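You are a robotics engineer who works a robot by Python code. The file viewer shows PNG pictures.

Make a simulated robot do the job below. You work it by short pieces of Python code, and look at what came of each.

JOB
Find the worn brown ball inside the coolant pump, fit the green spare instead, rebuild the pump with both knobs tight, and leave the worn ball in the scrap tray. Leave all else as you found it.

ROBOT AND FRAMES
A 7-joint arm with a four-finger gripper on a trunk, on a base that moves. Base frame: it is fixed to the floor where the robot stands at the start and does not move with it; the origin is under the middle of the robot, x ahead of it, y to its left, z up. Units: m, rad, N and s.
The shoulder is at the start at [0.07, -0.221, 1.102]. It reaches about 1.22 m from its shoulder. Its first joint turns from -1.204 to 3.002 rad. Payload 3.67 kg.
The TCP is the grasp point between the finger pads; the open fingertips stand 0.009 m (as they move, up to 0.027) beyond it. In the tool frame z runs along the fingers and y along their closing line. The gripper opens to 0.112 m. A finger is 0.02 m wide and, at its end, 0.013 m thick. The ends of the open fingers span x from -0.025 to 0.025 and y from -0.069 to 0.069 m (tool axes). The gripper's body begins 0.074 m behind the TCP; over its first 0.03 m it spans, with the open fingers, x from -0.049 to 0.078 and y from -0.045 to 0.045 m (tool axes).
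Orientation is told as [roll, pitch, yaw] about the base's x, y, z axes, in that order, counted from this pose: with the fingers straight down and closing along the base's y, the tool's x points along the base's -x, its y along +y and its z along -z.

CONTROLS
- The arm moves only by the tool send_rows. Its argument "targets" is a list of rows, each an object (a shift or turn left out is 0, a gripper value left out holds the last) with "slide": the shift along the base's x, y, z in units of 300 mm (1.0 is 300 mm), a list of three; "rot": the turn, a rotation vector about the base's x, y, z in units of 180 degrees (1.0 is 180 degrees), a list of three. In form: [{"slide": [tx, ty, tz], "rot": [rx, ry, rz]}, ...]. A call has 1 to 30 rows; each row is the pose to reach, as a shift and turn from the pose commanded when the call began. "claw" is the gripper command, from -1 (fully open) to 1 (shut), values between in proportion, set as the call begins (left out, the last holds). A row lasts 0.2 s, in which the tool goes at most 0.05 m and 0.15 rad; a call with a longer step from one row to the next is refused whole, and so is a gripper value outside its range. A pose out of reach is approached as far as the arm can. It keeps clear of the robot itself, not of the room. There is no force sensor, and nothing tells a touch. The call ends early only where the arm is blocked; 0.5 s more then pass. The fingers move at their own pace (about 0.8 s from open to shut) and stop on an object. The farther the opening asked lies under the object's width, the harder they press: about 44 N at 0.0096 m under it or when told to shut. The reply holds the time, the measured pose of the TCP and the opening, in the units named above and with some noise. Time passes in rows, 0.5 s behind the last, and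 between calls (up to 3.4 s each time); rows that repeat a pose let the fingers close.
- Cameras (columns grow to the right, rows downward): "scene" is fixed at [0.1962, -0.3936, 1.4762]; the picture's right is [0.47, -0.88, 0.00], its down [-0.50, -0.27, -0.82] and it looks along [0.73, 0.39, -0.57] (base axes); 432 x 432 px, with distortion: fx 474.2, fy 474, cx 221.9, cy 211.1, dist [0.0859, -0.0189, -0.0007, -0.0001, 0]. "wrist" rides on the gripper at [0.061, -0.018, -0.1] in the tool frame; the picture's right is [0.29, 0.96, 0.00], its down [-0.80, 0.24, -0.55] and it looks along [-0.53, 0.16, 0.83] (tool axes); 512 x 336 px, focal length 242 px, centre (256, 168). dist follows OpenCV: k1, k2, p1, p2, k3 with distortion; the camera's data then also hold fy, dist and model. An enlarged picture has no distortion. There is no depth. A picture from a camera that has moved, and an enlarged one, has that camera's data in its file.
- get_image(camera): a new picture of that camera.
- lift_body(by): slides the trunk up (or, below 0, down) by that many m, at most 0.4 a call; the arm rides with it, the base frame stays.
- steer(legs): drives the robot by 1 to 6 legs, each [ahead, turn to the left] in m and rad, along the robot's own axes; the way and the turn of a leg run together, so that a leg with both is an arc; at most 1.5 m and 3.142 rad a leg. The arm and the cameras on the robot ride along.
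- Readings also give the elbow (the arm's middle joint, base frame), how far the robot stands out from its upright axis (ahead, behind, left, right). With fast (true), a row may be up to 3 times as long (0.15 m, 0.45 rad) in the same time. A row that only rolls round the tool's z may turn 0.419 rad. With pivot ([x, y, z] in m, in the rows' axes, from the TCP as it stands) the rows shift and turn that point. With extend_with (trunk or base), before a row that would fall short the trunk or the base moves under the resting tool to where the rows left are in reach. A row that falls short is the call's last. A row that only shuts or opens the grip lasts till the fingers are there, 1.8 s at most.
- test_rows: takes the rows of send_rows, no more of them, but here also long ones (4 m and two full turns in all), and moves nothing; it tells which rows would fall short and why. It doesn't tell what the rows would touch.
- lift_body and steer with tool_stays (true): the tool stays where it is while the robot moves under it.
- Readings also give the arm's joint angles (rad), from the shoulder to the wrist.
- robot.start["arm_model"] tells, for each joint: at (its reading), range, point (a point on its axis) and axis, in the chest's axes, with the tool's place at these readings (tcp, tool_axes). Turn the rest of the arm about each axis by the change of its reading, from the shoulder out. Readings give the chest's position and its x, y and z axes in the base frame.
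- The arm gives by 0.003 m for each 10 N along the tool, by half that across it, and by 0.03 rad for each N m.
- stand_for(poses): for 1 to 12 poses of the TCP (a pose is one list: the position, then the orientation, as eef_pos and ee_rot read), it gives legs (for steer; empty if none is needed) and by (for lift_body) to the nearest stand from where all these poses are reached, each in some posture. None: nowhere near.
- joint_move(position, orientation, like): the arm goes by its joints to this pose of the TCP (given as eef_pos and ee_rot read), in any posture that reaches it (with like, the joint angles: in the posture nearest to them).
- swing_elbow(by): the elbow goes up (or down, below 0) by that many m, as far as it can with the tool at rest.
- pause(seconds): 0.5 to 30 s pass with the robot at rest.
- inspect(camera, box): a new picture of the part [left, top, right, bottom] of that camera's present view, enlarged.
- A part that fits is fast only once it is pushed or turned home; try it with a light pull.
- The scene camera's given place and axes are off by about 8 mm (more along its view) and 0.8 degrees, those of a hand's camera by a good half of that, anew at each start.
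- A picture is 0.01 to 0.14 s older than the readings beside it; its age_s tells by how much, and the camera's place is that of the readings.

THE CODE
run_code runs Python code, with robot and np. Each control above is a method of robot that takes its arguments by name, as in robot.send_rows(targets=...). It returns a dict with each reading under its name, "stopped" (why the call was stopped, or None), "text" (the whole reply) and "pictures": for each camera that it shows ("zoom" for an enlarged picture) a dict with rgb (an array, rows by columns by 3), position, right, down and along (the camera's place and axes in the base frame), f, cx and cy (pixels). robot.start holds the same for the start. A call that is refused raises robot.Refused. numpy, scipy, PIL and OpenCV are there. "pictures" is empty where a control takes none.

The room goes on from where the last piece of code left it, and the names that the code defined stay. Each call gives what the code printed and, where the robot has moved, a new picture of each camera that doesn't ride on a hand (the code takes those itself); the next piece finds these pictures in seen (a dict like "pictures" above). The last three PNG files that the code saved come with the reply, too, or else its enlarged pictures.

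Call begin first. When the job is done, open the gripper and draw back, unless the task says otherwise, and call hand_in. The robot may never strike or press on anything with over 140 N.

Request:
begin()

```text
The code runs in /workdir/runs/start0.
time: 0.0
eef_pos: [0.6236, 0.1235, 1.1366]
ee_rot: [0.0, 0.001, -0.001]
finger_gap: 0.112
joint angles: [2.77, -0.11, 0.609, 1.742, -0.143, -1.037, 0.681]
elbow: [0.2859, -0.1423, 1.5739]
trunk travel left (down, up): [-0.55, 0.29]
robot x, y, heading: [0.0024, -0.0014, 0.001]
stands out: [0.692, 0.28, 0.3, 0.3]
chest position: [0.0003, -0.001, 1.102]
chest axes: [[1.0, 0.0, -0.0001], [0.0, 1.0, 0.0001], [0.0001, -0.0001, 1.0]]
at 0 s; pictures: scene
```

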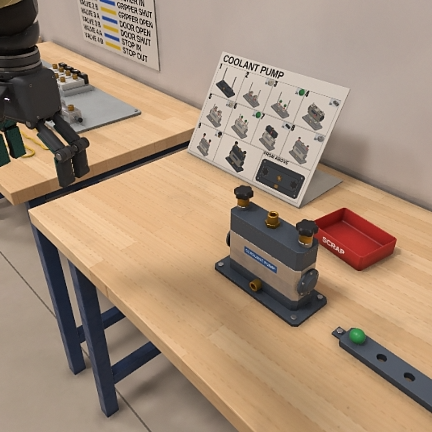

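```python
from PIL import Image
print(robot.start.keys())
print(robot.start['arm_model'])
p=robot.start['pictures']['scene']
print({k:v for k,v in p.items() if k!='rgb'})
r=robot.inspect(camera='scene',box=[180,45,360,225]); Image.fromarray(r['pictures']['zoom']['rgb']).save('a.png')
print(r['text'])
r=robot.inspect(camera='scene',box=[200,175,350,335]); Image.fromarray(r['pictures']['zoom']['rgb']).save('b.png')
r=robot.get_image(camera='wrist'); Image.fromarray(r['pictures']['wrist']['rgb']).save('c.png')
print({k:v for k,v in r['pictures']['wrist'].items() if k!='rgb'})
```

```text
dict_keys(['stopped', 'text', 'time', 'eef_pos', 'ee_rot', 'finger_gap', 'joint angles', 'elbow', 'trunk travel left (down, up)', 'robot x, y, heading', 'stands out', 'chest position', 'chest axes', 'pictures', 'arm_model'])
{'at': [2.77001, -0.1103, 0.60877, 1.74114, -0.14399, -1.03742, 0.68015], 'range': [[-1.15192, 2.96706], [-0.40143, 2.56563], [-2.56563, 2.56563], [0.03491, 2.51327], [-2.86234, 2.86234], [-2.00713, 2.00713], [-3.00197, 3.00197]], 'point': [[0.0698, -0.136, 0.0001], [0.0698, -0.2213, 0.0001], [0.1261, -0.2042, 0.1446], [0.2845, -0.1433, 0.4687], [0.405, -0.0526, 0.4217], [0.6236, 0.1241, 0.2558], [0.6236, 0.1241, 0.2008]], 'axis': [[0.0, -1.0, 0.0001], [0.9318, 0.0, -0.363], [0.3608, 0.1102, 0.9261], [-0.5657, 0.8154, 0.1233], [0.6696, 0.5414, -0.5084], [0.6288, -0.7775, 0.0002], [0.0002, -0.0001, -1.0]], 'slides': [False, False, False, False, False, False, False], 'tcp': [0.6236, 0.1241, 0.0343], 'tool_axes': [[-1.0, 0.0, -0.0002], [0.0, 1.0, -0.0001], [0.0002, -0.0001, -1.0]]}
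{'position': array([ 0.1962, -0.3936,  1.4762]), 'right': array([ 0.4729, -0.8811,  0.    ]), 'down': array([-0.5   , -0.2684, -0.8234]), 'along': array([ 0.7255,  0.3894, -0.5675]), 'f': 474.2, 'cx': 221.9, 'cy': 211.1, 'fy': 474.0, 'dist': array([ 0.0859, -0.0189, -0.0007, -0.0001,  0.    ]), 'model': 'radial', 'age_s': 0.108}
2.41 times; it has an f, cx and cy of its own
{'position': array([0.5632, 0.1067, 1.2365]), 'right': array([-2.888e-01,  9.574e-01,  2.000e-04]), 'down': array([0.7971, 0.2403, 0.5541]), 'along': array([ 0.5304,  0.1601, -0.8324]), 'f': 242.2, 'cx': 256.0, 'cy': 168.0, 'age_s': 0.098}
at 0 s; pictures: a.png, b.png, c.png
```

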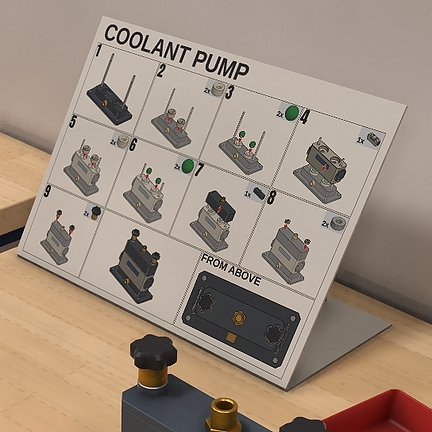

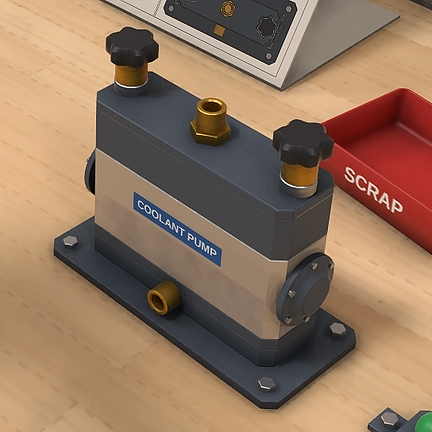

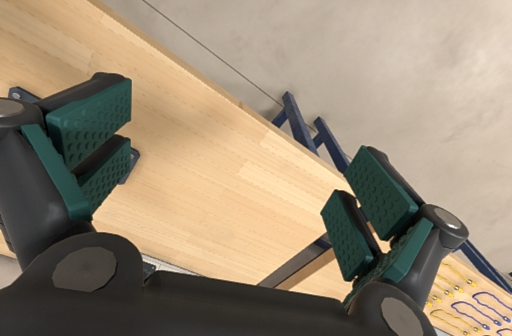

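```python
def zoom(cam,box,name,scale=2):
    r=robot.inspect(camera=cam,box=box); im=Image.fromarray(r['pictures']['zoom']['rgb'])
    if scale!=1: im=im.resize((int(im.width*scale),int(im.height*scale)),Image.LANCZOS)
    im.save(name); return r['pictures']['zoom']
zoom('scene',[205,58,277,130],'a.png')
zoom('scene',[268,70,345,147],'b.png')
zoom('scene',[188,95,280,187],'c.png')
```

```text
at 0 s; pictures: a.png, b.png, c.png
```

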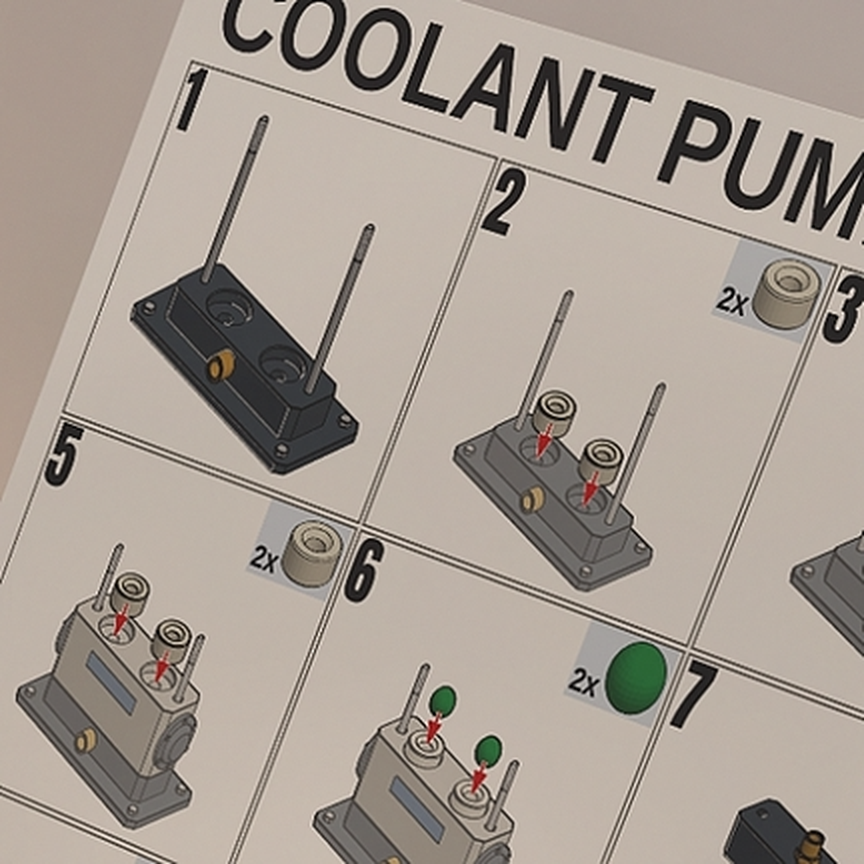

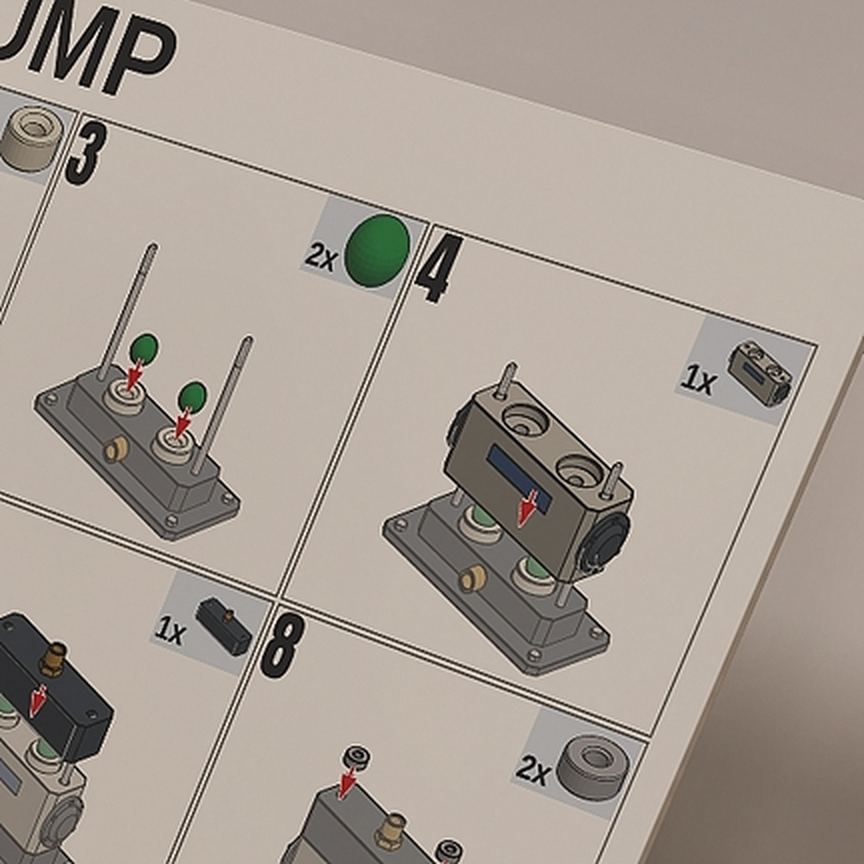

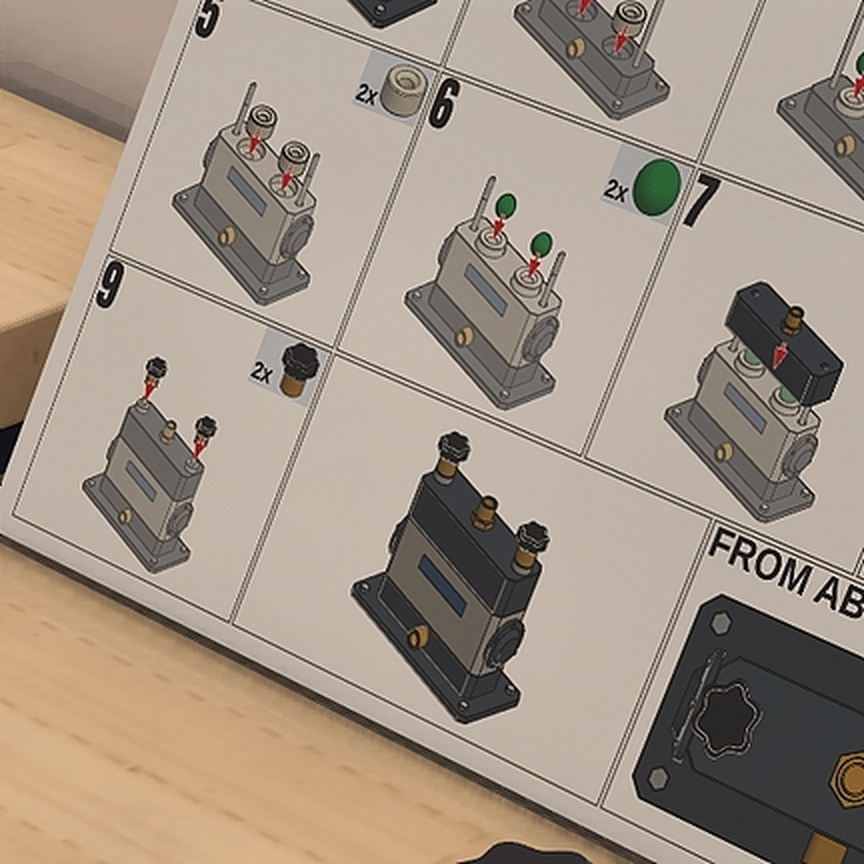

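```python
zoom('scene',[322,312,432,422],'a.png')
zoom('scene',[222,175,330,283],'b.png')
zoom('scene',[240,140,320,220],'c.png')
```

```text
at 0 s; pictures: a.png, b.png, c.png
```

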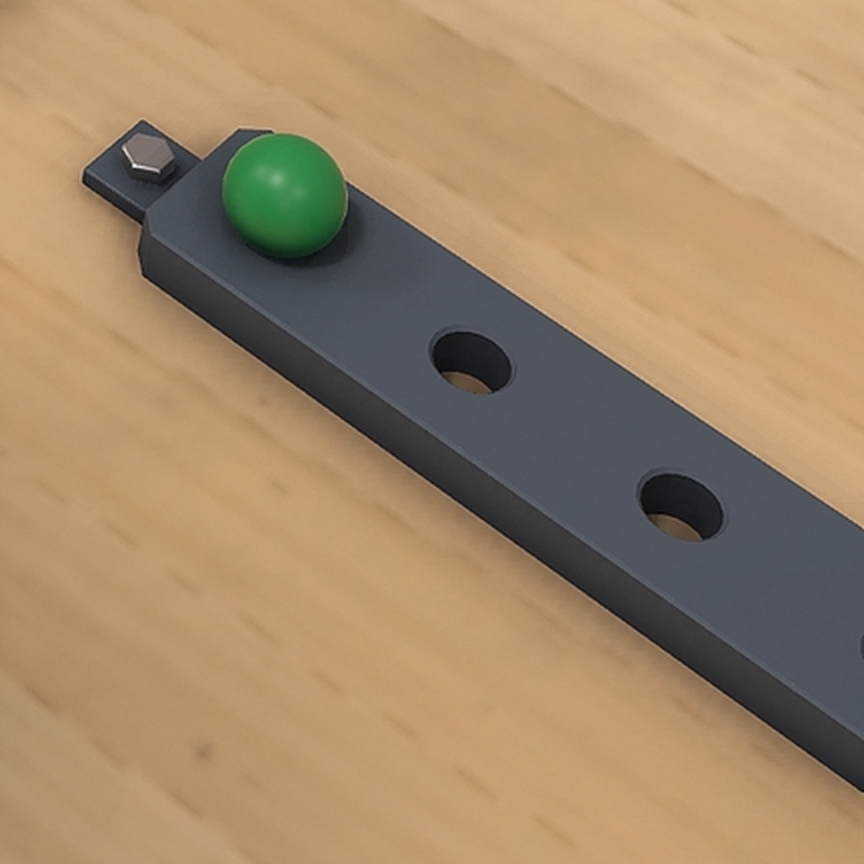

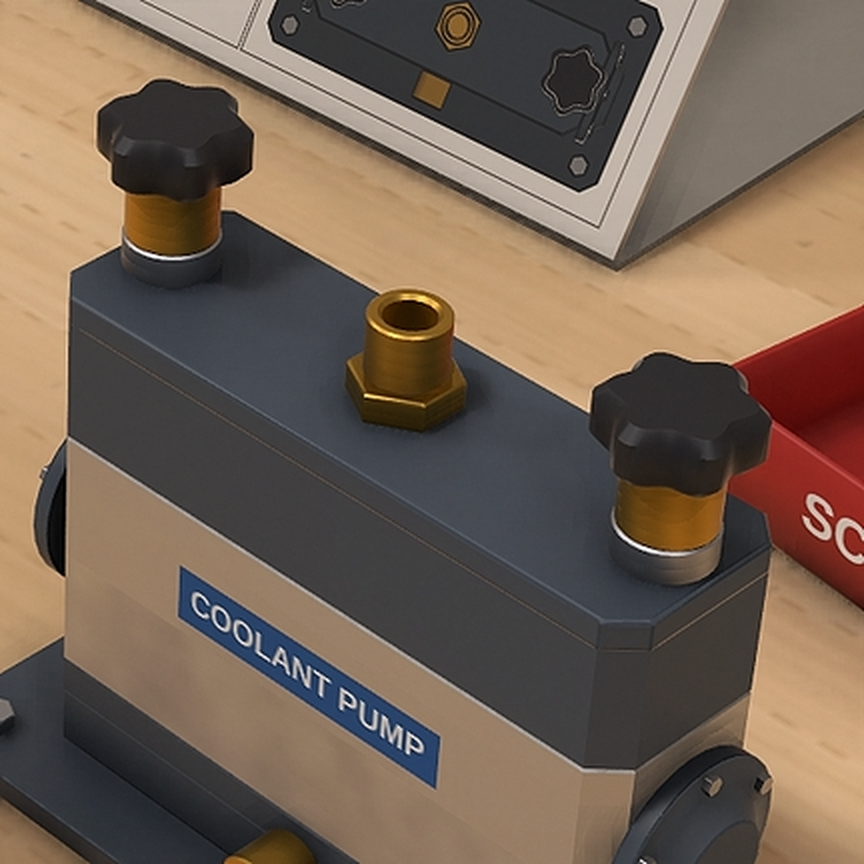

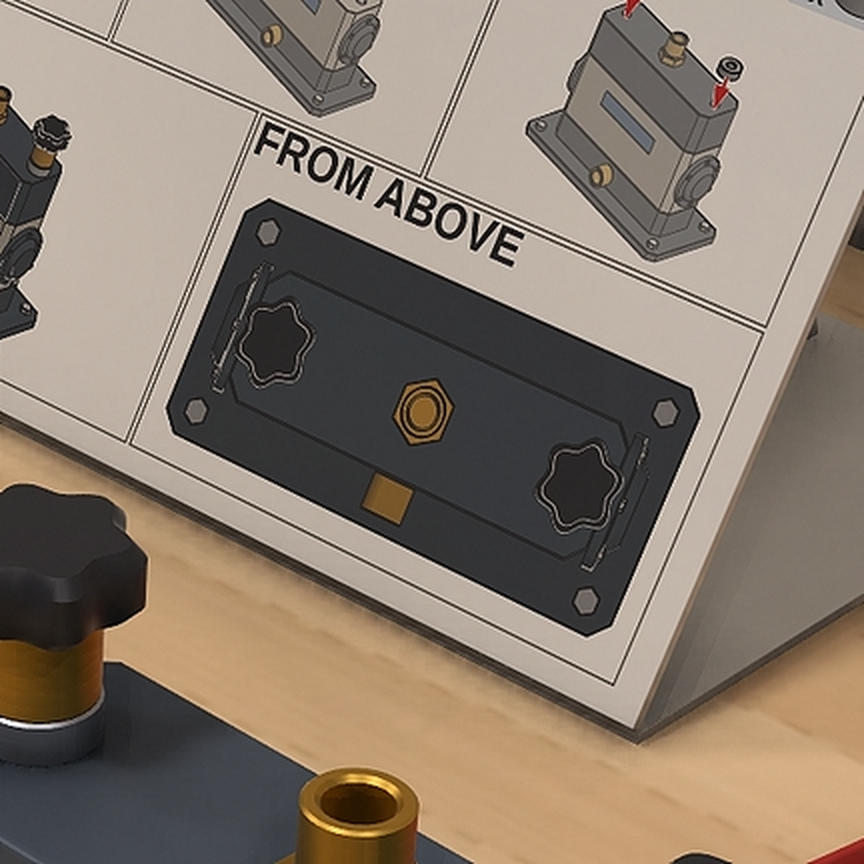

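```python
from scipy.spatial.transform import Rotation as Rot
import cv2, time, pickle
R0=np.diag([-1.,1,-1])
def R_of(rpy): return Rot.from_euler('xyz',rpy).as_matrix()@R0
def rpy_of(R): return Rot.from_matrix(R@R0.T).as_euler('xyz')
S={'p':np.array([0.6236,0.1241,1.1363]),'R':R_of([0,0,0]),'last':robot.start}
def show(r):
    print('t',r['time'],'pos',r['eef_pos'],'rot',r['ee_rot'],'gap',r['finger_gap'],'q',r['joint angles'],'stop',r['stopped'])
def rows_for(path):
    return [{'slide':((p-S['p'])/0.3).tolist(),'rot':(Rot.from_matrix(R@S['R'].T).as_rotvec()/np.pi).tolist()} for p,R in path]
def send(path,claw=None,quiet=False,**kw):
    r=None
    while path:
        ch,path=path[:30],path[30:]
        a=dict(targets=rows_for(ch),**kw)
        if claw is not None: a['claw']=claw
        r=robot.send_rows(**a); S['last']=r
        S['p'],S['R']=ch[-1][0].copy(),ch[-1][1].copy()
        if r['stopped']:
            print('STOPPED',r['text']); S['p']=np.array(r['eef_pos']); S['R']=R_of(r['ee_rot']); break
    if not quiet: show(r)
    return r
def interp(p0,R0_,p1,R1,step=0.03,rstep=0.12):
    rv=Rot.from_matrix(R1@R0_.T).as_rotvec()
    n=max(1,int(np.ceil(max(np.linalg.norm(p1-p0)/step,np.linalg.norm(rv)/rstep)-1e-9)))
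    return [(p0+(p1-p0)*i/n,Rot.from_rotvec(rv*i/n).as_matrix()@R0_) for i in range(1,n+1)]
def go(p=None,rpy=None,R=None,step=0.03,rstep=0.12,claw=None,hold=0,quiet=False,**kw):
    p=S['p'].copy() if p is None else np.array(p,float)
    if R is None: R=S['R'] if rpy is None else R_of(rpy)
    path=interp(S['p'],S['R'],p,R,step,rstep)+[(p,R)]*hold
    return send(path,claw,quiet,**kw)
def grip(c,n=1,quiet=False): return send([(S['p'],S['R'])]*n,claw=c,quiet=quiet)
def ray(c,u,v):
    if 'dist' in c and c['dist'] is not None:
        K=np.array([[c['f'],0,c['cx']],[0,c.get('fy',c['f']),c['cy']],[0,0,1]])
        x,y=cv2.undistortPoints(np.array([[[u,v]]],float),K,np.array(c['dist']))[0,0]
    else: x,y=(u-c['cx'])/c['f'],(v-c['cy'])/c['f']
    d=np.array(c['along'])+x*np.array(c['right'])+y*np.array(c['down'])
    return np.array(c['position']),d/np.linalg.norm(d)
def onz(c,u,v,z):
    o,d=ray(c,u,v); return o+d*(z-o[2])/d[2]
def proj(c,P):
    q=np.array(P)-c['position']; z=q@c['along']; x=q@c['right']/z; y=q@c['down']/z
    if 'dist' in c and c['dist'] is not None:
        k1,k2,p1,p2,k3=c['dist']; r2=x*x+y*y; g=1+k1*r2+k2*r2*r2+k3*r2**3
        x,y=x*g+2*p1*x*y+p2*(r2+2*x*x),y*g+p1*(r2+2*y*y)+2*p2*x*y
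    return np.stack([c['cx']+c['f']*x,c['cy']+c.get('fy',c['f'])*y],-1)
def tri(obs):
    A=np.zeros((3,3));b=np.zeros(3);rs=[ray(*o) for o in obs]
    for o,d in rs: M=np.eye(3)-np.outer(d,d);A+=M;b+=M@o
    P=np.linalg.solve(A,b); return P,[round(float(np.linalg.norm(np.cross(P-o,d))),4) for o,d in rs]
PIC={}
def snap(name,cam='wrist',scale=2,box=None,save=True):
    if box is None: r=robot.get_image(camera=cam); c=r['pictures'][cam]
    else: r=robot.inspect(camera=cam,box=[int(b) for b in box]); c=r['pictures']['zoom']
    c=dict(c); 
    l=r if 'eef_pos' in r else S['last']
    c['eef_pos']=l['eef_pos'];c['ee_rot']=l['ee_rot'];c['cmd']=(S['p'].copy(),S['R'].copy())
    PIC[name]=c
    if save:
        im=Image.fromarray(c['rgb'])
        if scale!=1: im=im.resize((int(im.width*scale),int(im.height*scale)),Image.LANCZOS)
        im.save(name+'.png')
    return c
np.set_printoptions(precision=4,suppress=True)
r=go([0.62,0.12,1.25])
r=go([0.62,-0.18,1.25])
c=snap('w1')
print(robot.get_image(camera='wrist').keys())
```

```text
t 1.3 pos [0.6214, 0.122, 1.2506] rot [0.0, 0.001, -0.001] gap 0.112 q [2.847, -0.075, 0.625, 1.607, -0.117, -1.253, 0.656] stop None
t 3.8 pos [0.6197, -0.1817, 1.2481] rot [0.003, -0.001, 0.001] gap 0.112 q [2.962, 0.319, 0.367, 1.845, -0.375, -1.257, 0.449] stop None
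dict_keys(['stopped', 'text', 'taken', 'pictures'])
at 4 s; pictures: scene, w1.png
```

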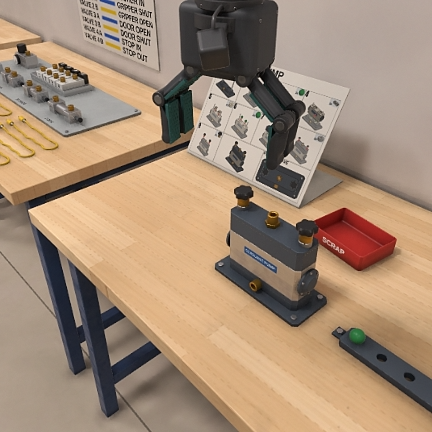

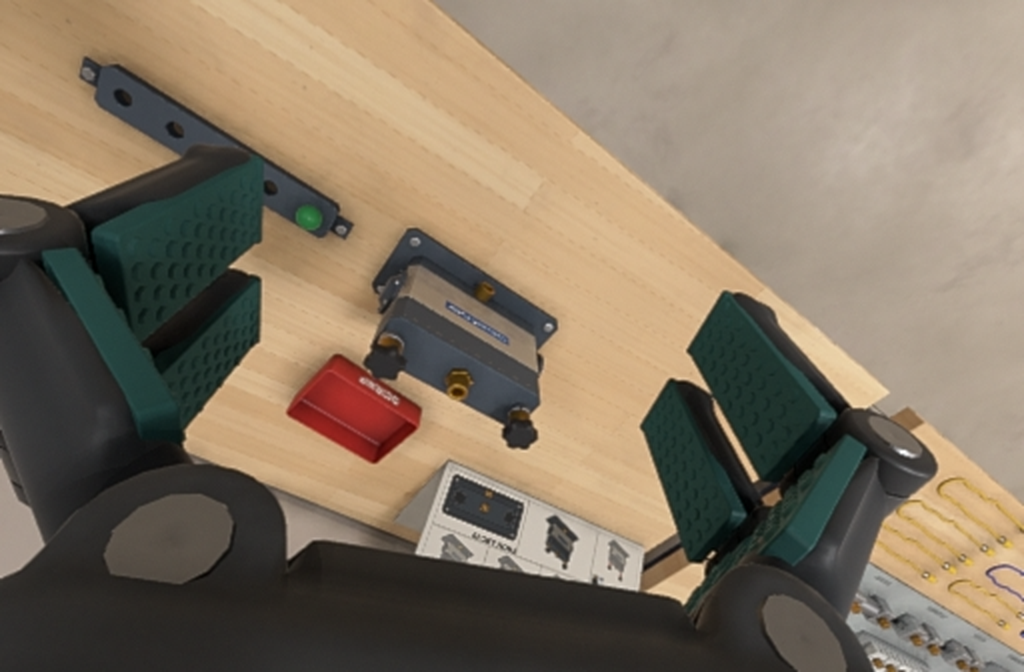

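```python
c=snap('s1',cam='scene',box=[205,175,355,335]); print(c['rgb'].shape,{k:v for k,v in c.items() if k!='rgb'})
c=snap('w1z',box=[160,100,310,240]); print(c['rgb'].shape,{k:v for k,v in c.items() if k!='rgb'})
```

```text
(432, 432, 3) {'position': array([ 0.1962, -0.3936,  1.4762]), 'right': array([ 0.4729, -0.8811,  0.    ]), 'down': array([-0.5   , -0.2684, -0.8234]), 'along': array([ 0.7255,  0.3894, -0.5675]), 'f': 1285.3, 'cx': 59.7, 'cy': 97.7, 'age_s': 0.115, 'eef_pos': [0.6197, -0.1817, 1.2481], 'ee_rot': [0.003, -0.001, 0.001], 'cmd': (array([ 0.62, -0.18,  1.25]), array([[-1.,  0.,  0.],
       [ 0.,  1.,  0.],
       [ 0.,  0., -1.]]))}
(336, 512, 3) {'position': array([ 0.5577, -0.1996,  1.3482]), 'right': array([-0.2896,  0.9571,  0.0039]), 'down': array([0.7966, 0.2388, 0.5554]), 'along': array([ 0.5307,  0.1639, -0.8316]), 'f': 581.2, 'cx': 306.4, 'cy': 163.2, 'age_s': 0.104, 'eef_pos': [0.6197, -0.1817, 1.2481], 'ee_rot': [0.003, -0.001, 0.001], 'cmd': (array([ 0.62, -0.18,  1.25]), array([[-1.,  0.,  0.],
       [ 0.,  1.,  0.],
       [ 0.,  0., -1.]]))}
at 4 s; pictures: s1.png, w1z.png
```

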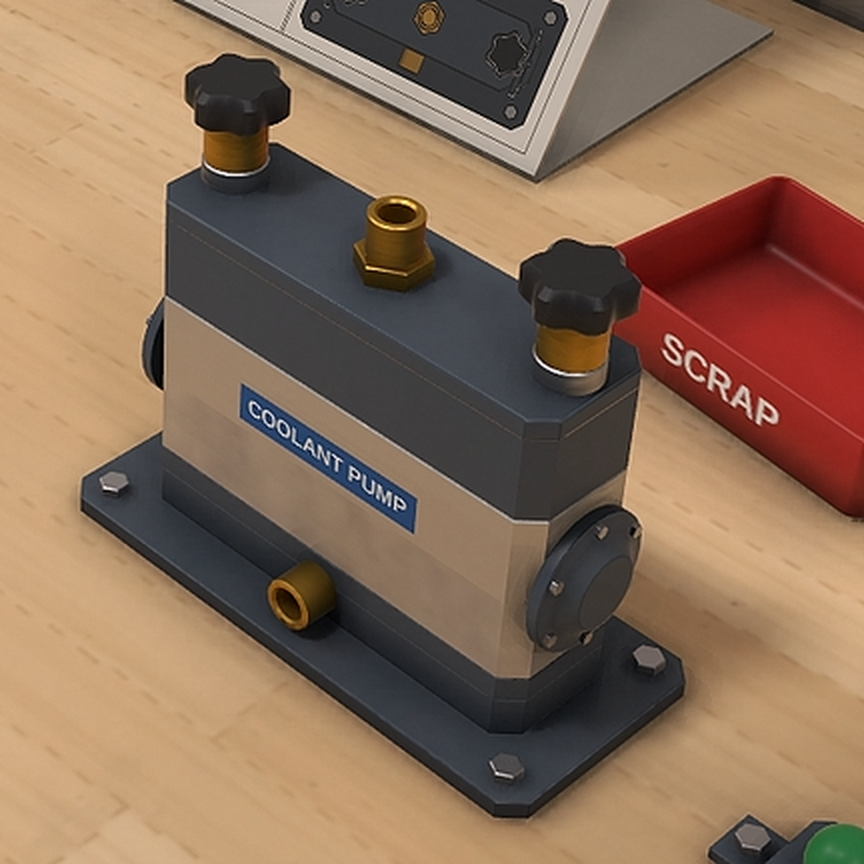

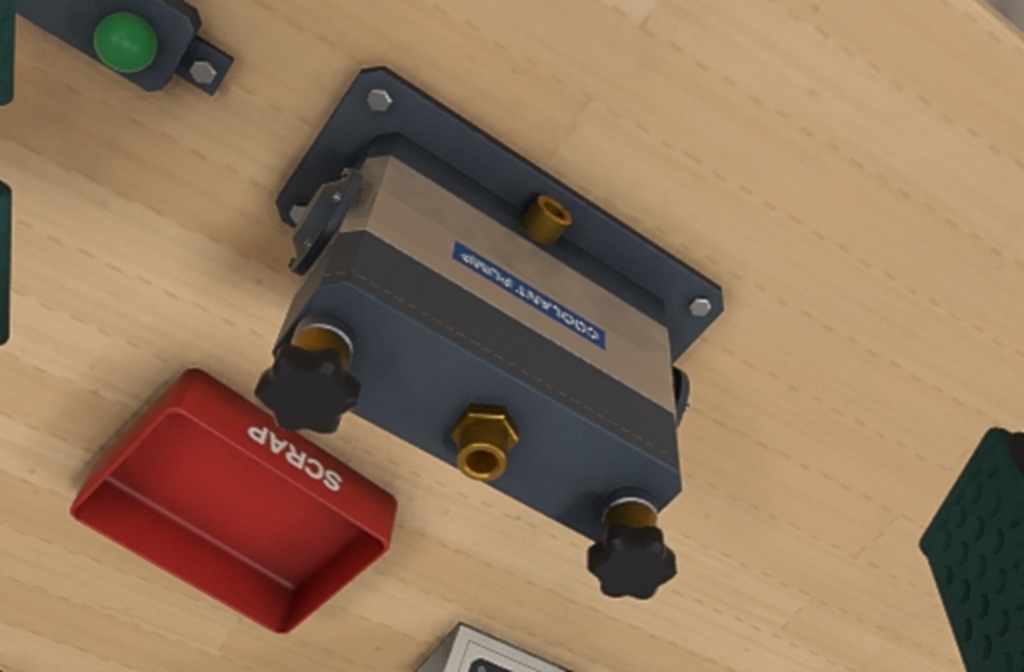

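```python
def T(*a,s=2):
    return tri([(PIC[a[i]],a[i+1][0]/s,a[i+1][1]/s) for i in range(0,len(a),2)])
for n,a,b in [('boltFL',(114,481),(701,306)),('boltFR',(506,765),(379,99)),('rackbolt',(752,836),(203,71)),('nozzle',(397,210),(482,461)),('knobL',(237,78),(632,566)),('knobR',(580,270),(307,396)),('front port',(288,604),(554,211))]:
    print(n,T('s1',a,'w1z',b))
```

```text
boltFL (array([ 0.8543, -0.0494,  0.8341]), [0.01, 0.01])
boltFR (array([ 0.7839, -0.2329,  0.8423]), [0.0092, 0.0092])
rackbolt (array([ 0.7934, -0.3124,  0.8421]), [0.0088, 0.0088])
nozzle (array([ 0.8433, -0.1565,  1.0046]), [0.0084, 0.0084])
knobL (array([ 0.8622, -0.0902,  1.0239]), [0.0088, 0.0088])
knobR (array([ 0.8183, -0.2246,  1.0209]), [0.0075, 0.0075])
front port (array([ 0.8152, -0.1398,  0.8455]), [0.01, 0.01])
at 4 s; pictures: none, as the robot has not moved
```

```python
for i in range(5):
    t=time.time(); r=robot.pause(seconds=0.5); show(r); 
    c=robot.get_image(camera='wrist')['pictures']['wrist']; print(c['position'],c['along'],time.time()-t)
print(r['text'])
for p in ([0.84,-0.16,1.2],[0.84,-0.16,1.0],[0.7,-0.5,0.85],[0.8,0.1,0.85]):
    print(robot.test_rows(targets=rows_for([(np.array(p),S['R'])]))['text'])
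```

```text
t 4.3 pos [0.6198, -0.1812, 1.2484] rot [0.0, 0.0, 0.0] gap 0.112 q [2.962, 0.316, 0.367, 1.843, -0.377, -1.258, 0.449] stop None
[ 0.5576 -0.1987  1.3488] [ 0.5306  0.1599 -0.8323] 1.1137096881866455
t 4.8 pos [0.6199, -0.1814, 1.2483] rot [0.0, 0.0, 0.0] gap 0.112 q [2.962, 0.316, 0.367, 1.843, -0.377, -1.258, 0.449] stop None
[ 0.5577 -0.1991  1.3487] [ 0.5306  0.1602 -0.8323] 1.1743617057800293
t 5.3 pos [0.6199, -0.1816, 1.2483] rot [0.0, 0.0, 0.0] gap 0.112 q [2.962, 0.316, 0.367, 1.843, -0.377, -1.258, 0.449] stop None
[ 0.5578 -0.1992  1.3486] [ 0.5306  0.1603 -0.8322] 1.3575406074523926
t 5.8 pos [0.6199, -0.1816, 1.2483] rot [0.0, 0.0, 0.0] gap 0.112 q [2.962, 0.316, 0.367, 1.843, -0.377, -1.258, 0.449] stop None
[ 0.5578 -0.1992  1.3486] [ 0.5306  0.1603 -0.8323] 1.0923044681549072
t 6.3 pos [0.6199, -0.1816, 1.2483] rot [0.0, 0.0, 0.0] gap 0.112 q [2.962, 0.316, 0.367, 1.843, -0.377, -1.258, 0.449] stop None
[ 0.5578 -0.1992  1.3486] [ 0.5306  0.1603 -0.8323] 1.1241579055786133
time: 6.3
eef_pos: [0.6199, -0.1816, 1.2483]
ee_rot: [0.0, 0.0, 0.0]
finger_gap: 0.112
joint angles: [2.962, 0.316, 0.367, 1.843, -0.377, -1.258, 0.449]
elbow: [0.1913, -0.3718, 1.5882]
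trunk travel left (down, up): [-0.55, 0.29]
robot x, y, heading: [0.0024, -0.0014, 0.001]
stands out: [0.68, 0.28, 0.3, 0.456]
chest position: [0.0002, -0.0013, 1.1017]
chest axes: [[1.0, 0.0, -0.0001], [0.0, 1.0, 0.0003], [0.0001, -0.0003, 1.0]]
every row is in reach
every row is in reach
every row is in reach
every row is in reach
at 6 s; pictures: scene
```

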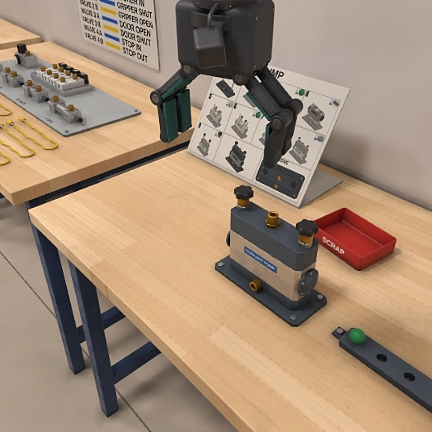

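```python
def settle(n=1,quiet=True):
    r=send([(S['p'],S['R'])]*n,quiet=quiet); return r
C0=np.array([0.835,-0.155,0.92])
dirv=np.array([0.5304,0.1601,-0.8324])
def view(name,p,yaw,roll=0,pitch=0):
    go(p,[roll,pitch,yaw],hold=2,quiet=True); r=settle(2); show(r)
    snap(name,save=False)
    snap(name+'z',box=[150,75,370,220],save=False)
names=[]
for i,(yd,d) in enumerate([(0,0.27),(-45,0.27),(-90,0.27),(-125,0.29),(-60,0.36),(-18,0.36),(30,0.27),(70,0.27),(105,0.29)]):
    y=np.radians(yd); p=C0-d*Rot.from_euler('z',y).apply(dirv)
    view('c%d'%i,p,y); names.append('c%d'%i)
def sheet(ns,fn,cols=3,scale=1):
    ims=[PIC[n]['rgb'] for n in ns]; h=max(i.shape[0] for i in ims); w=max(i.shape[1] for i in ims)
    rows=(len(ims)+cols-1)//cols; A=np.zeros((rows*h,cols*w,3),np.uint8)
    for k,i in enumerate(ims): A[k//cols*h:k//cols*h+i.shape[0],k%cols*w:k%cols*w+i.shape[1]]=i
    im=Image.fromarray(A)
    if scale!=1: im=im.resize((int(im.width*scale),int(im.height*scale)),Image.LANCZOS)
    im.save(fn)
sheet([n+'z' for n in names],'a.png')
sheet([n for n in names],'b.png')
```

```text
t 8.7 pos [0.6898, -0.1982, 1.1435] rot [0.0, 0.0, 0.0] gap 0.112 q [2.777, 0.302, 0.323, 1.817, -0.436, -1.093, 0.424] stop None
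t 11.3 pos [0.7031, -0.085, 1.1446] rot [0.004, -0.001, -0.784] gap 0.112 q [2.775, 0.007, 0.276, 1.747, -0.12, -1.042, 1.098] stop None
t 13.9 pos [0.7923, -0.0117, 1.1444] rot [-0.001, -0.001, -1.567] gap 0.112 q [2.63, -0.202, 0.178, 1.45, 0.093, -1.154, 1.784] stop None
t 16.3 pos [0.8854, -0.0017, 1.1598] rot [-0.002, -0.002, -2.178] gap 0.112 q [2.447, -0.229, 0.105, 1.107, 0.11, -1.319, 2.379] stop None
t 19.5 pos [0.6892, -0.0177, 1.2183] rot [-0.004, -0.002, -1.046] gap 0.112 q [2.806, 0.01, 0.419, 1.642, -0.159, -1.203, 1.499] stop None
t 22.5 pos [0.6366, -0.1502, 1.2184] rot [0.001, -0.003, -0.312] gap 0.112 q [2.868, 0.351, 0.475, 1.845, -0.461, -1.23, 0.878] stop None
t 25.2 pos [0.7324, -0.2639, 1.1472] rot [0.002, -0.001, 0.524] gap 0.112 q [2.621, 0.571, 0.543, 1.703, -0.752, -1.288, 0.028] stop None
t 27.7 pos [0.8273, -0.3047, 1.145] rot [0.003, -0.002, 1.216] gap 0.112 q [2.412, 0.593, 0.695, 1.421, -0.855, -1.421, -0.754] stop None
t 30.3 pos [0.9194, -0.2922, 1.1618] rot [0.001, 0.002, 1.828] gap 0.112 q [2.229, 0.478, 0.833, 1.073, -0.888, -1.545, -1.464] stop None
at 30 s; pictures: scene, a.png, b.png
```

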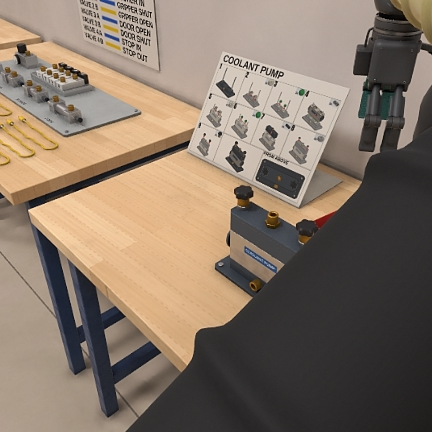

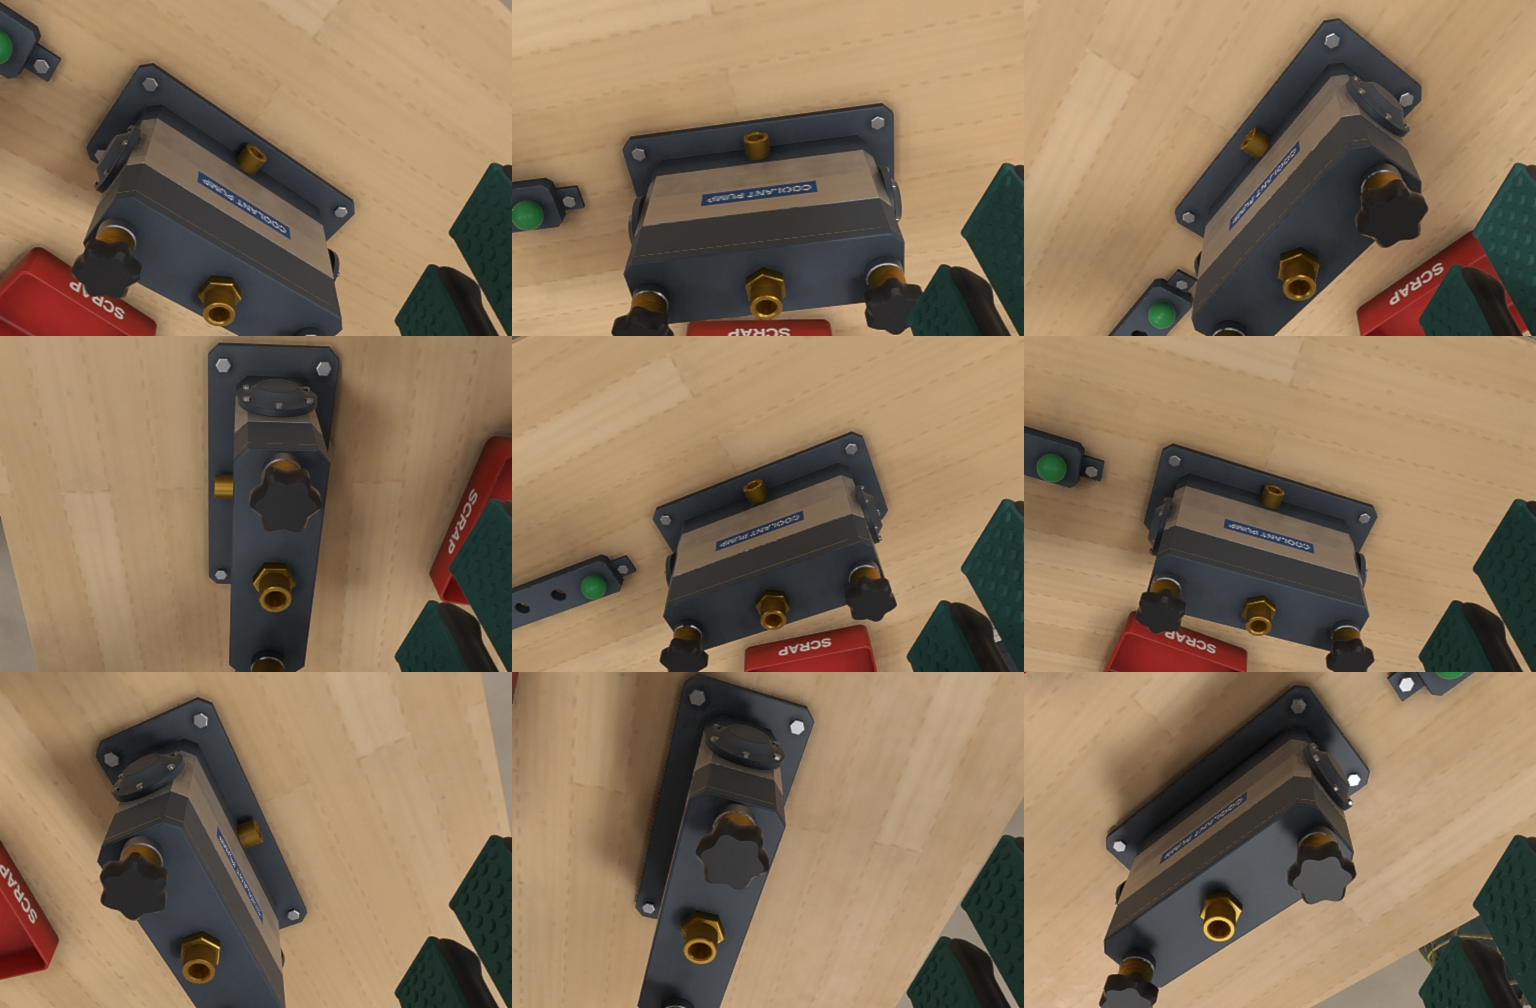

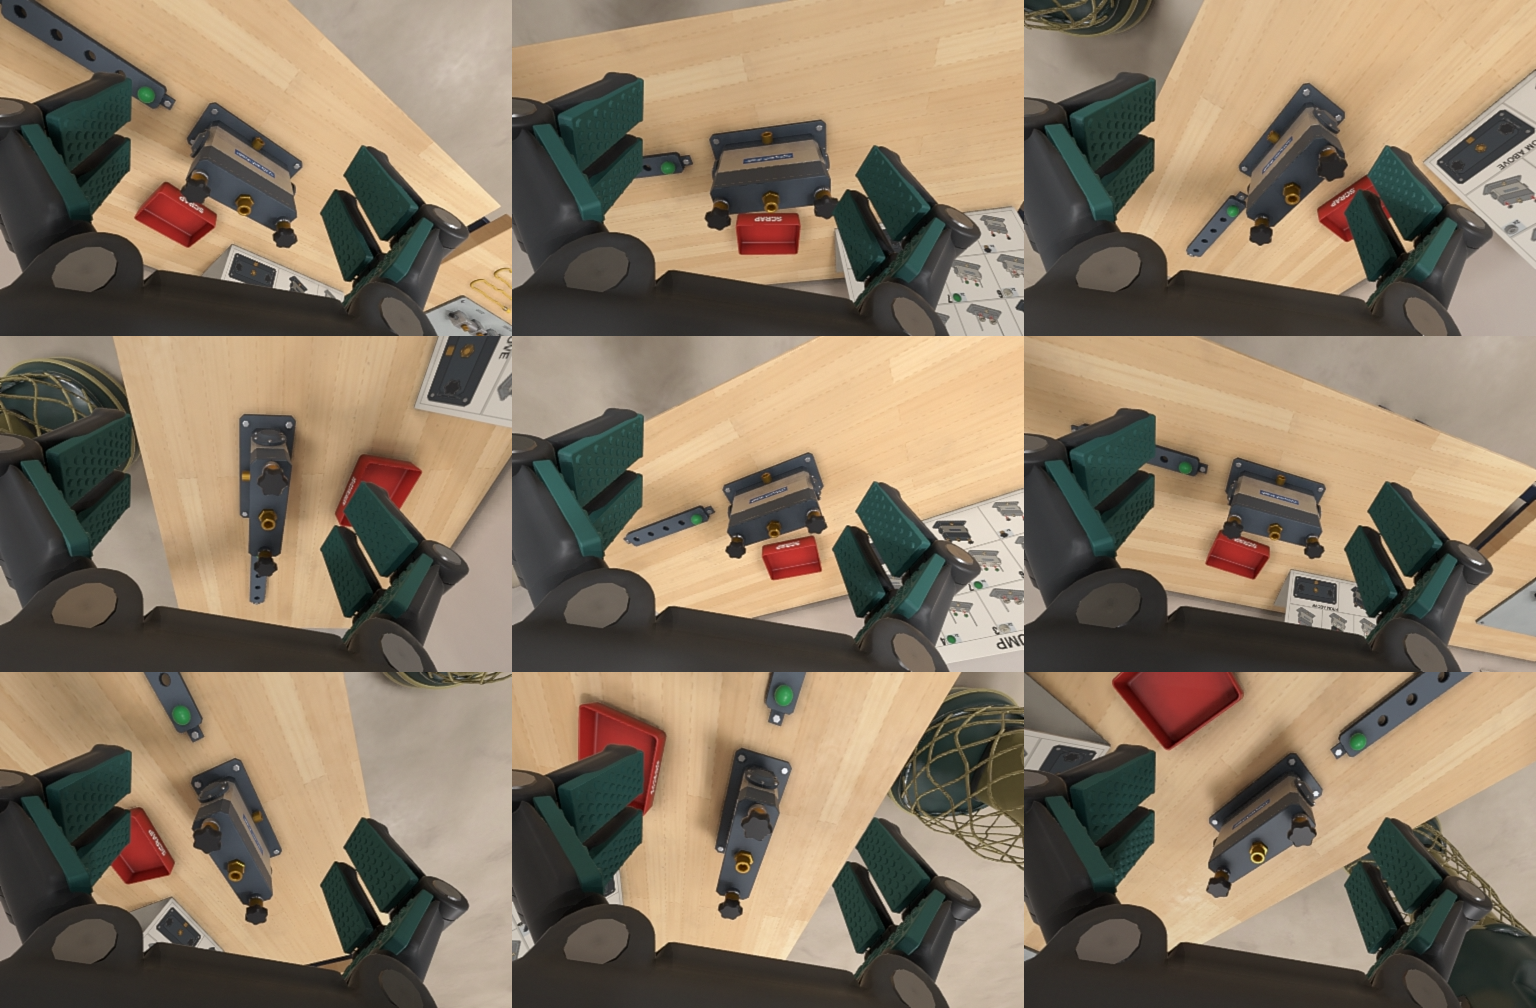

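```python
C1=np.array([0.84,-0.155,0.95])
def look(name,C,d,rpy):
    R=R_of(rpy); al=R@np.array([-0.5304,0.1601,0.8324])
    p=C-d*al; print(p); assert p[2]>1.09
    view(name,p,rpy[2],rpy[0],rpy[1])
go([0.8,-0.2,1.22],[0,0,0.6],quiet=True)
def rpy_from(yaw,tilt_y=0,tilt_x=0):
    return (Rot.from_euler('z',yaw)*Rot.from_euler('y',tilt_y)*Rot.from_euler('x',tilt_x)).as_euler('xyz')
look('c9',C1,0.22,rpy_from(-0.3,0.55,-0.15))
look('c10',C1,0.26,rpy_from(-0.3,-0.35,-0.15))
look('c11',C1,0.25,rpy_from(-0.3,0.3,0.4))
look('c12',C1,0.25,rpy_from(-0.3,0.3,-0.6))
go([0.72,-0.12,1.2],[0,0,-0.3],quiet=True)
sheet(['c%dz'%i for i in range(9,13)],'a.png',cols=2,scale=1.5)
```

```text
[ 0.8358 -0.1615  1.1698]
t 36.4 pos [0.8349, -0.1624, 1.1683] rot [-0.147, 0.554, -0.296] gap 0.112 q [2.251, 0.157, 0.483, 0.953, -0.291, -1.95, 0.565] stop None
[ 0.6415 -0.1028  1.1096]
t 39.4 pos [0.6401, -0.1057, 1.1095] rot [-0.153, -0.345, -0.299] gap 0.112 q [2.896, 0.024, 0.386, 2.059, -0.653, -0.789, 1.134] stop None
[ 0.7339 -0.2456  1.1574]
t 43.4 pos [0.7341, -0.2458, 1.1587] rot [0.401, 0.298, -0.298] gap 0.112 q [2.588, 0.621, 0.475, 1.6, -0.271, -1.29, 0.634] stop None
[ 0.7988 -0.0538  1.1749]
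t 46.6 pos [0.7992, -0.0525, 1.1755] rot [-0.599, 0.304, -0.299] gap 0.112 q [2.346, -0.103, 0.457, 1.072, -0.517, -1.925, 0.66] stop None
at 49 s; pictures: scene, a.png
```

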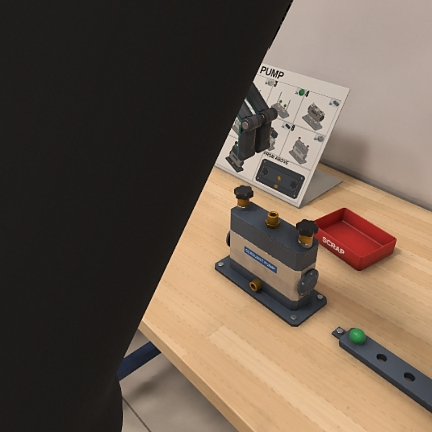

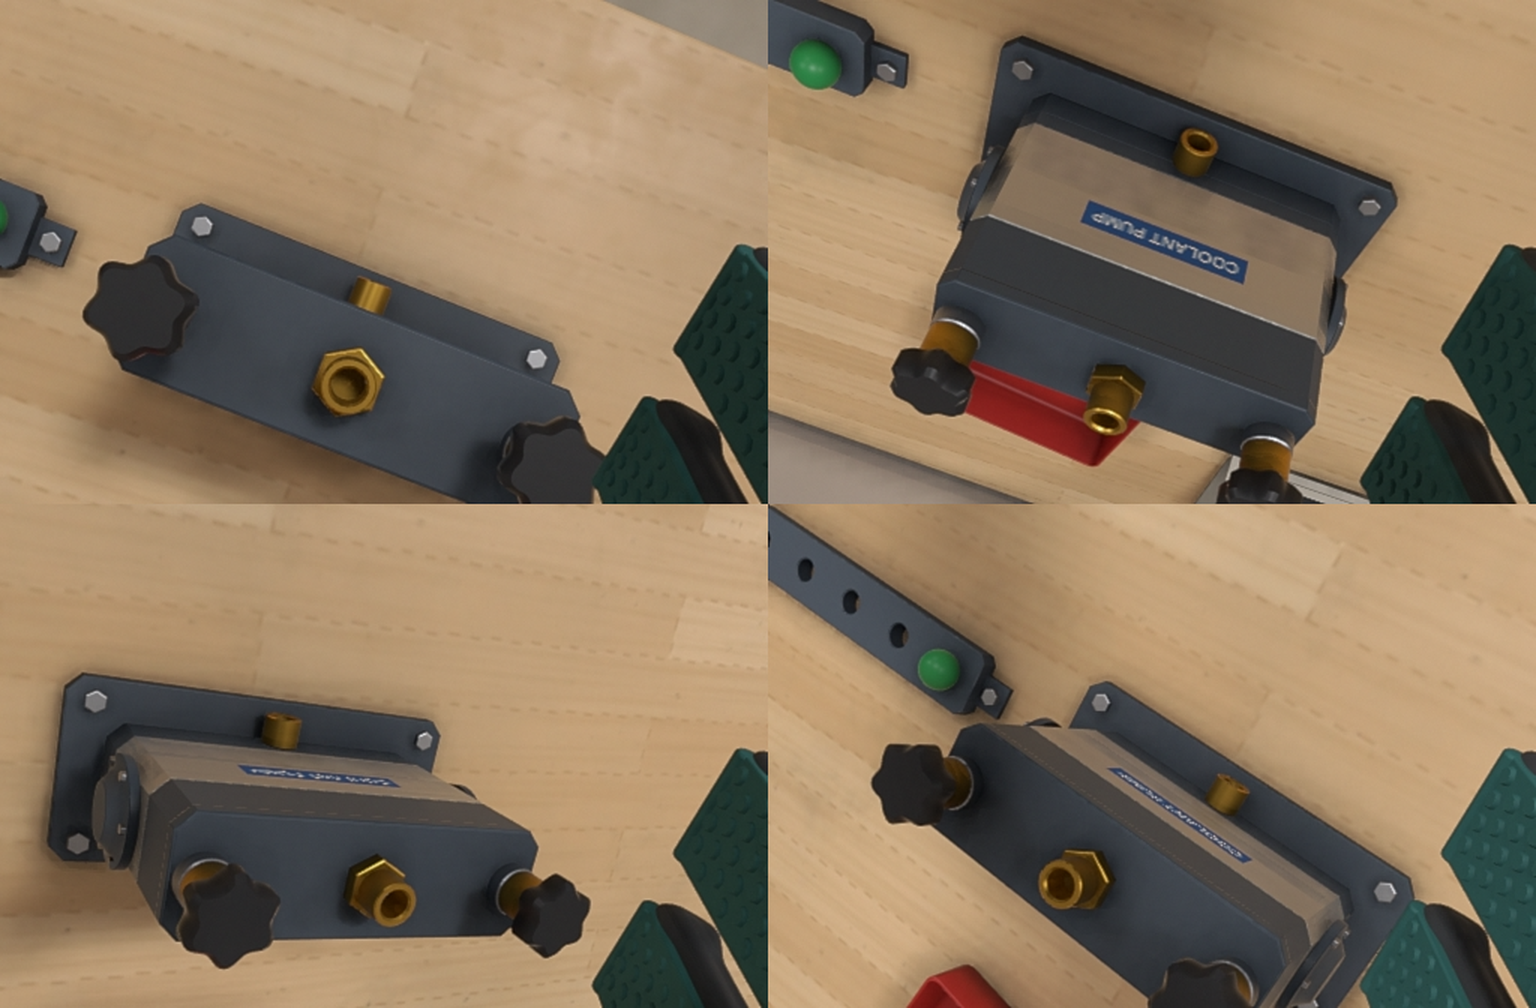

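```python
from scipy.optimize import least_squares
raw={
'c0z':dict(FR=(150,84),FL=(341,212),noz=(219,314),rb=(41,66)),
'c1z':dict(FR=(638,155),FL=(878,123),noz=(766,307),rb=(570,201),ball=(527,215)),
'c2z':dict(FL=(1331,40),FR=(1188,217),noz=(1300,286),ball=(1161,316)),
'c3z':dict(FL=(223,365),BL=(323,369),FR=(220,574),noz=(275,598)),
'c4z':dict(FR=(665,520),FL=(851,448),noz=(773,618),rb=(623,568),ball=(593,587)),
'c5z':dict(FR=(1174,461),FL=(1364,519),noz=(1258,624),rb=(1091,471),ball=(1051,467)),
'c6z':dict(FR=(200,720),BR=(111,759),FL=(293,914),noz=(199,969)),
'c7z':dict(BR=(697,697),FR=(797,727),BL=(648,908),noz=(700,949)),
'c8z':dict(BR=(1298,706),FR=(1353,779),BL=(1119,846),noz=(1219,926),rb=(1406,685))}
obs={}
for k,d in raw.items():
    for n,(u,v) in d.items(): obs[k,n]=np.array([u%512+.5,v%336+.5])
raw2={'c9z':dict(FR=(202,226),FL=(536,358),rb=(50,241),noz=(347,386)),
'c10z':dict(FR=(1022,70),FL=(1369,207),rb=(886,72),ball=(815,64),noz=(1105,421)),
'c11z':dict(FR=(96,701),BR=(78,843),FL=(424,741),noz=(395,904)),
'c12z':dict(FR=(1101,702),FL=(1385,891),rb=(989,696),ball=(938,669),noz=(1057,885))}
for k,d in raw2.items():
    for n,(u,v) in d.items(): obs[k,n]=np.array([(u+.5)/1.5%512,(v+.5)/1.5%336])
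# montage of patches for checking
def patch(c,uv,r=16,s=4):
    M=np.array([[s,0,-(uv[0]-r)*s+ (s-1)/2],[0,s,-(uv[1]-r)*s+(s-1)/2]],float)
    return cv2.warpAffine(c['rgb'],M,(2*r*s,2*r*s),flags=cv2.INTER_CUBIC)
def montage(obs,fn,r=16,s=4,cols=12):
    ks=sorted(obs,key=lambda k:k[1]); W=2*r*s
    A=np.zeros(((len(ks)+cols-1)//cols*W,cols*W,3),np.uint8)
    for i,k in enumerate(ks):
        p=patch(PIC[k[0]],obs[k],r,s).copy(); cv2.drawMarker(p,(W//2,W//2),(255,0,0),cv2.MARKER_CROSS,9,1)
        cv2.putText(p,k[0]+' '+k[1],(2,12),0,0.4,(255,255,255),1)
        A[i//cols*W:i//cols*W+W,i%cols*W:i%cols*W+W]=p
    Image.fromarray(A).save(fn)
montage(obs,'a.png')
def camR(c): return np.stack([c['right'],c['down'],c['along']],1)
def fix(c,x):
    c=dict(c); Rc=camR(c); c['position']=np.array(c['position'])+Rc@x[:3]
    Rn=Rc@Rot.from_rotvec(x[3:6]).as_matrix(); c['right'],c['down'],c['along']=Rn.T
    return c
def solve(obs,fx=False):
    pn=sorted({k[1] for k in obs})
    P0=[tri([(PIC[k[0]],*obs[k]) for k in obs if k[1]==n])[0] for n in pn]
    def res(x):
        cs={k:fix(PIC[k],x[:6]) for k in {k[0] for k in obs}}
        if fx:
            for c in cs.values(): c['f']=c['f']*(1+x[6])
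        P=dict(zip(pn,x[7:].reshape(-1,3)))
        return np.concatenate([proj(cs[k[0]],P[k[1]])-obs[k] for k in obs]+[[x[6]*1]])
    s=least_squares(res,np.concatenate([np.zeros(7),np.ravel(P0)]),loss='soft_l1',x_scale=0.001)
    cov=np.linalg.inv(s.jac.T@s.jac)*np.mean(s.fun**2)
    print('rms',np.sqrt(np.mean(s.fun**2)),'x',s.x[:7],'sd',np.sqrt(np.diag(cov))[:7])
    return s,dict(zip(pn,s.x[7:].reshape(-1,3)))
s,P=solve(obs); print(P)
for k,e in zip(obs,s.fun[:-1].reshape(-1,2)): print(k,e.round(1),end='; ')
s2,P2=solve(obs,True)
```

```text
rms 1.1079919222545875 x [ 0.0055 -0.0017 -0.0024 -0.0042  0.0083 -0.0014  0.    ] sd [0.0012 0.0016 0.0053 0.0034 0.0028 0.0041 1.108 ]
{'BL': array([ 0.9305, -0.0759,  0.8332]), 'BR': array([ 0.8648, -0.2593,  0.833 ]), 'FL': array([ 0.8595, -0.049 ,  0.8339]), 'FR': array([ 0.7934, -0.2333,  0.8331]), 'ball': array([ 0.7928, -0.3454,  0.8451]), 'noz': array([ 0.8623, -0.1544,  0.9897]), 'rb': array([ 0.8043, -0.3142,  0.8303])}
('c0z', 'FR') [ 1.1 -1.8]; ('c0z', 'FL') [ 1.  -1.5]; ('c0z', 'noz') [ 0.7 -2.3]; ('c0z', 'rb') [ 1.8 -2. ]; ('c1z', 'FR') [ 1.2 -2.6]; ('c1z', 'FL') [ 0.5 -2.3]; ('c1z', 'noz') [ 1.2 -2.2]; ('c1z', 'rb') [-0.  -1.3]; ('c1z', 'ball') [ 0.6 -1.5]; ('c2z', 'FL') [0.5 1.1]; ('c2z', 'FR') [0.3 0.7]; ('c2z', 'noz') [-0.8  1.9]; ('c2z', 'ball') [ 0.2 -0.7]; ('c3z', 'FL') [-0.1 -0.9]; ('c3z', 'BL') [ 0.2 -0.2]; ('c3z', 'FR') [ 0.9 -0.5]; ('c3z', 'noz') [ 0.5 -0.5]; ('c4z', 'FR') [0.6 0.3]; ('c4z', 'FL') [-0.1  1.6]; ('c4z', 'noz') [0.1 2.2]; ('c4z', 'rb') [0.2 1.3]; ('c4z', 'ball') [0.3 0.2]; ('c5z', 'FR') [-0.6  0.1]; ('c5z', 'FL') [-0.5 -0. ]; ('c5z', 'noz') [-1.1  2.6]; ('c5z', 'rb') [-0.4  0.6]; ('c5z', 'ball') [-0.6  0.9]; ('c6z', 'FR') [ 0.2 -1.8]; ('c6z', 'BR') [-0.  -2.3]; ('c6z', 'FL') [ 0.2 -0.6];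 ('c6z', 'noz') [-1.1 -1.5]; ('c7z', 'BR') [-0.8  2.2]; ('c7z', 'FR') [-1.2  2.1]; ('c7z', 'BL') [-0.2  0.6]; ('c7z', 'noz') [-0.8  3.3]; ('c8z', 'BR') [0.1 0.1]; ('c8z', 'FR') [0.3 1.1]; ('c8z', 'BL') [ 0.8 -0.3]; ('c8z', 'noz') [-0.   2.2]; ('c8z', 'rb') [-0.1  0.2]; ('c9z', 'FR') [-0.8  0.8]; ('c9z', 'FL') [-0.1  1. ]; ('c9z', 'rb') [-0.3  1.2]; ('c9z', 'noz') [0.5 1. ]; ('c10z', 'FR') [-1.2  0.1]; ('c10z', 'FL') [-1.3  0.6]; ('c10z', 'rb') [-0.7  0.3]; ('c10z', 'ball') [-1.1  0.4]; ('c10z', 'noz') [-2.  -0.7]; ('c11z', 'FR') [-0.1  0. ]; ('c11z', 'BR') [-0.2  0. ]; ('c11z', 'FL') [ 0.9 -0.4]; ('c11z', 'noz') [-0.3  0.1]; ('c12z', 'FR') [-0.4 -0.4]; ('c12z', 'FL') [ 0.1 -0.4]; ('c12z', 'rb') [0.1 0. ]; ('c12z', 'ball') [ 0.2 -0.8]; ('c12z', 'noz') [ 2.3 -1.9]; rms 1.108412319281022 x [ 0.0055 -0.0017 -0.0035 -0.0042  0.0081 -0.0014  0.0037] sd [0.0013 0.0016 0.0082 0.0034 0.003  0.0041 0.0217]
at 49 s; pictures: a.png
```

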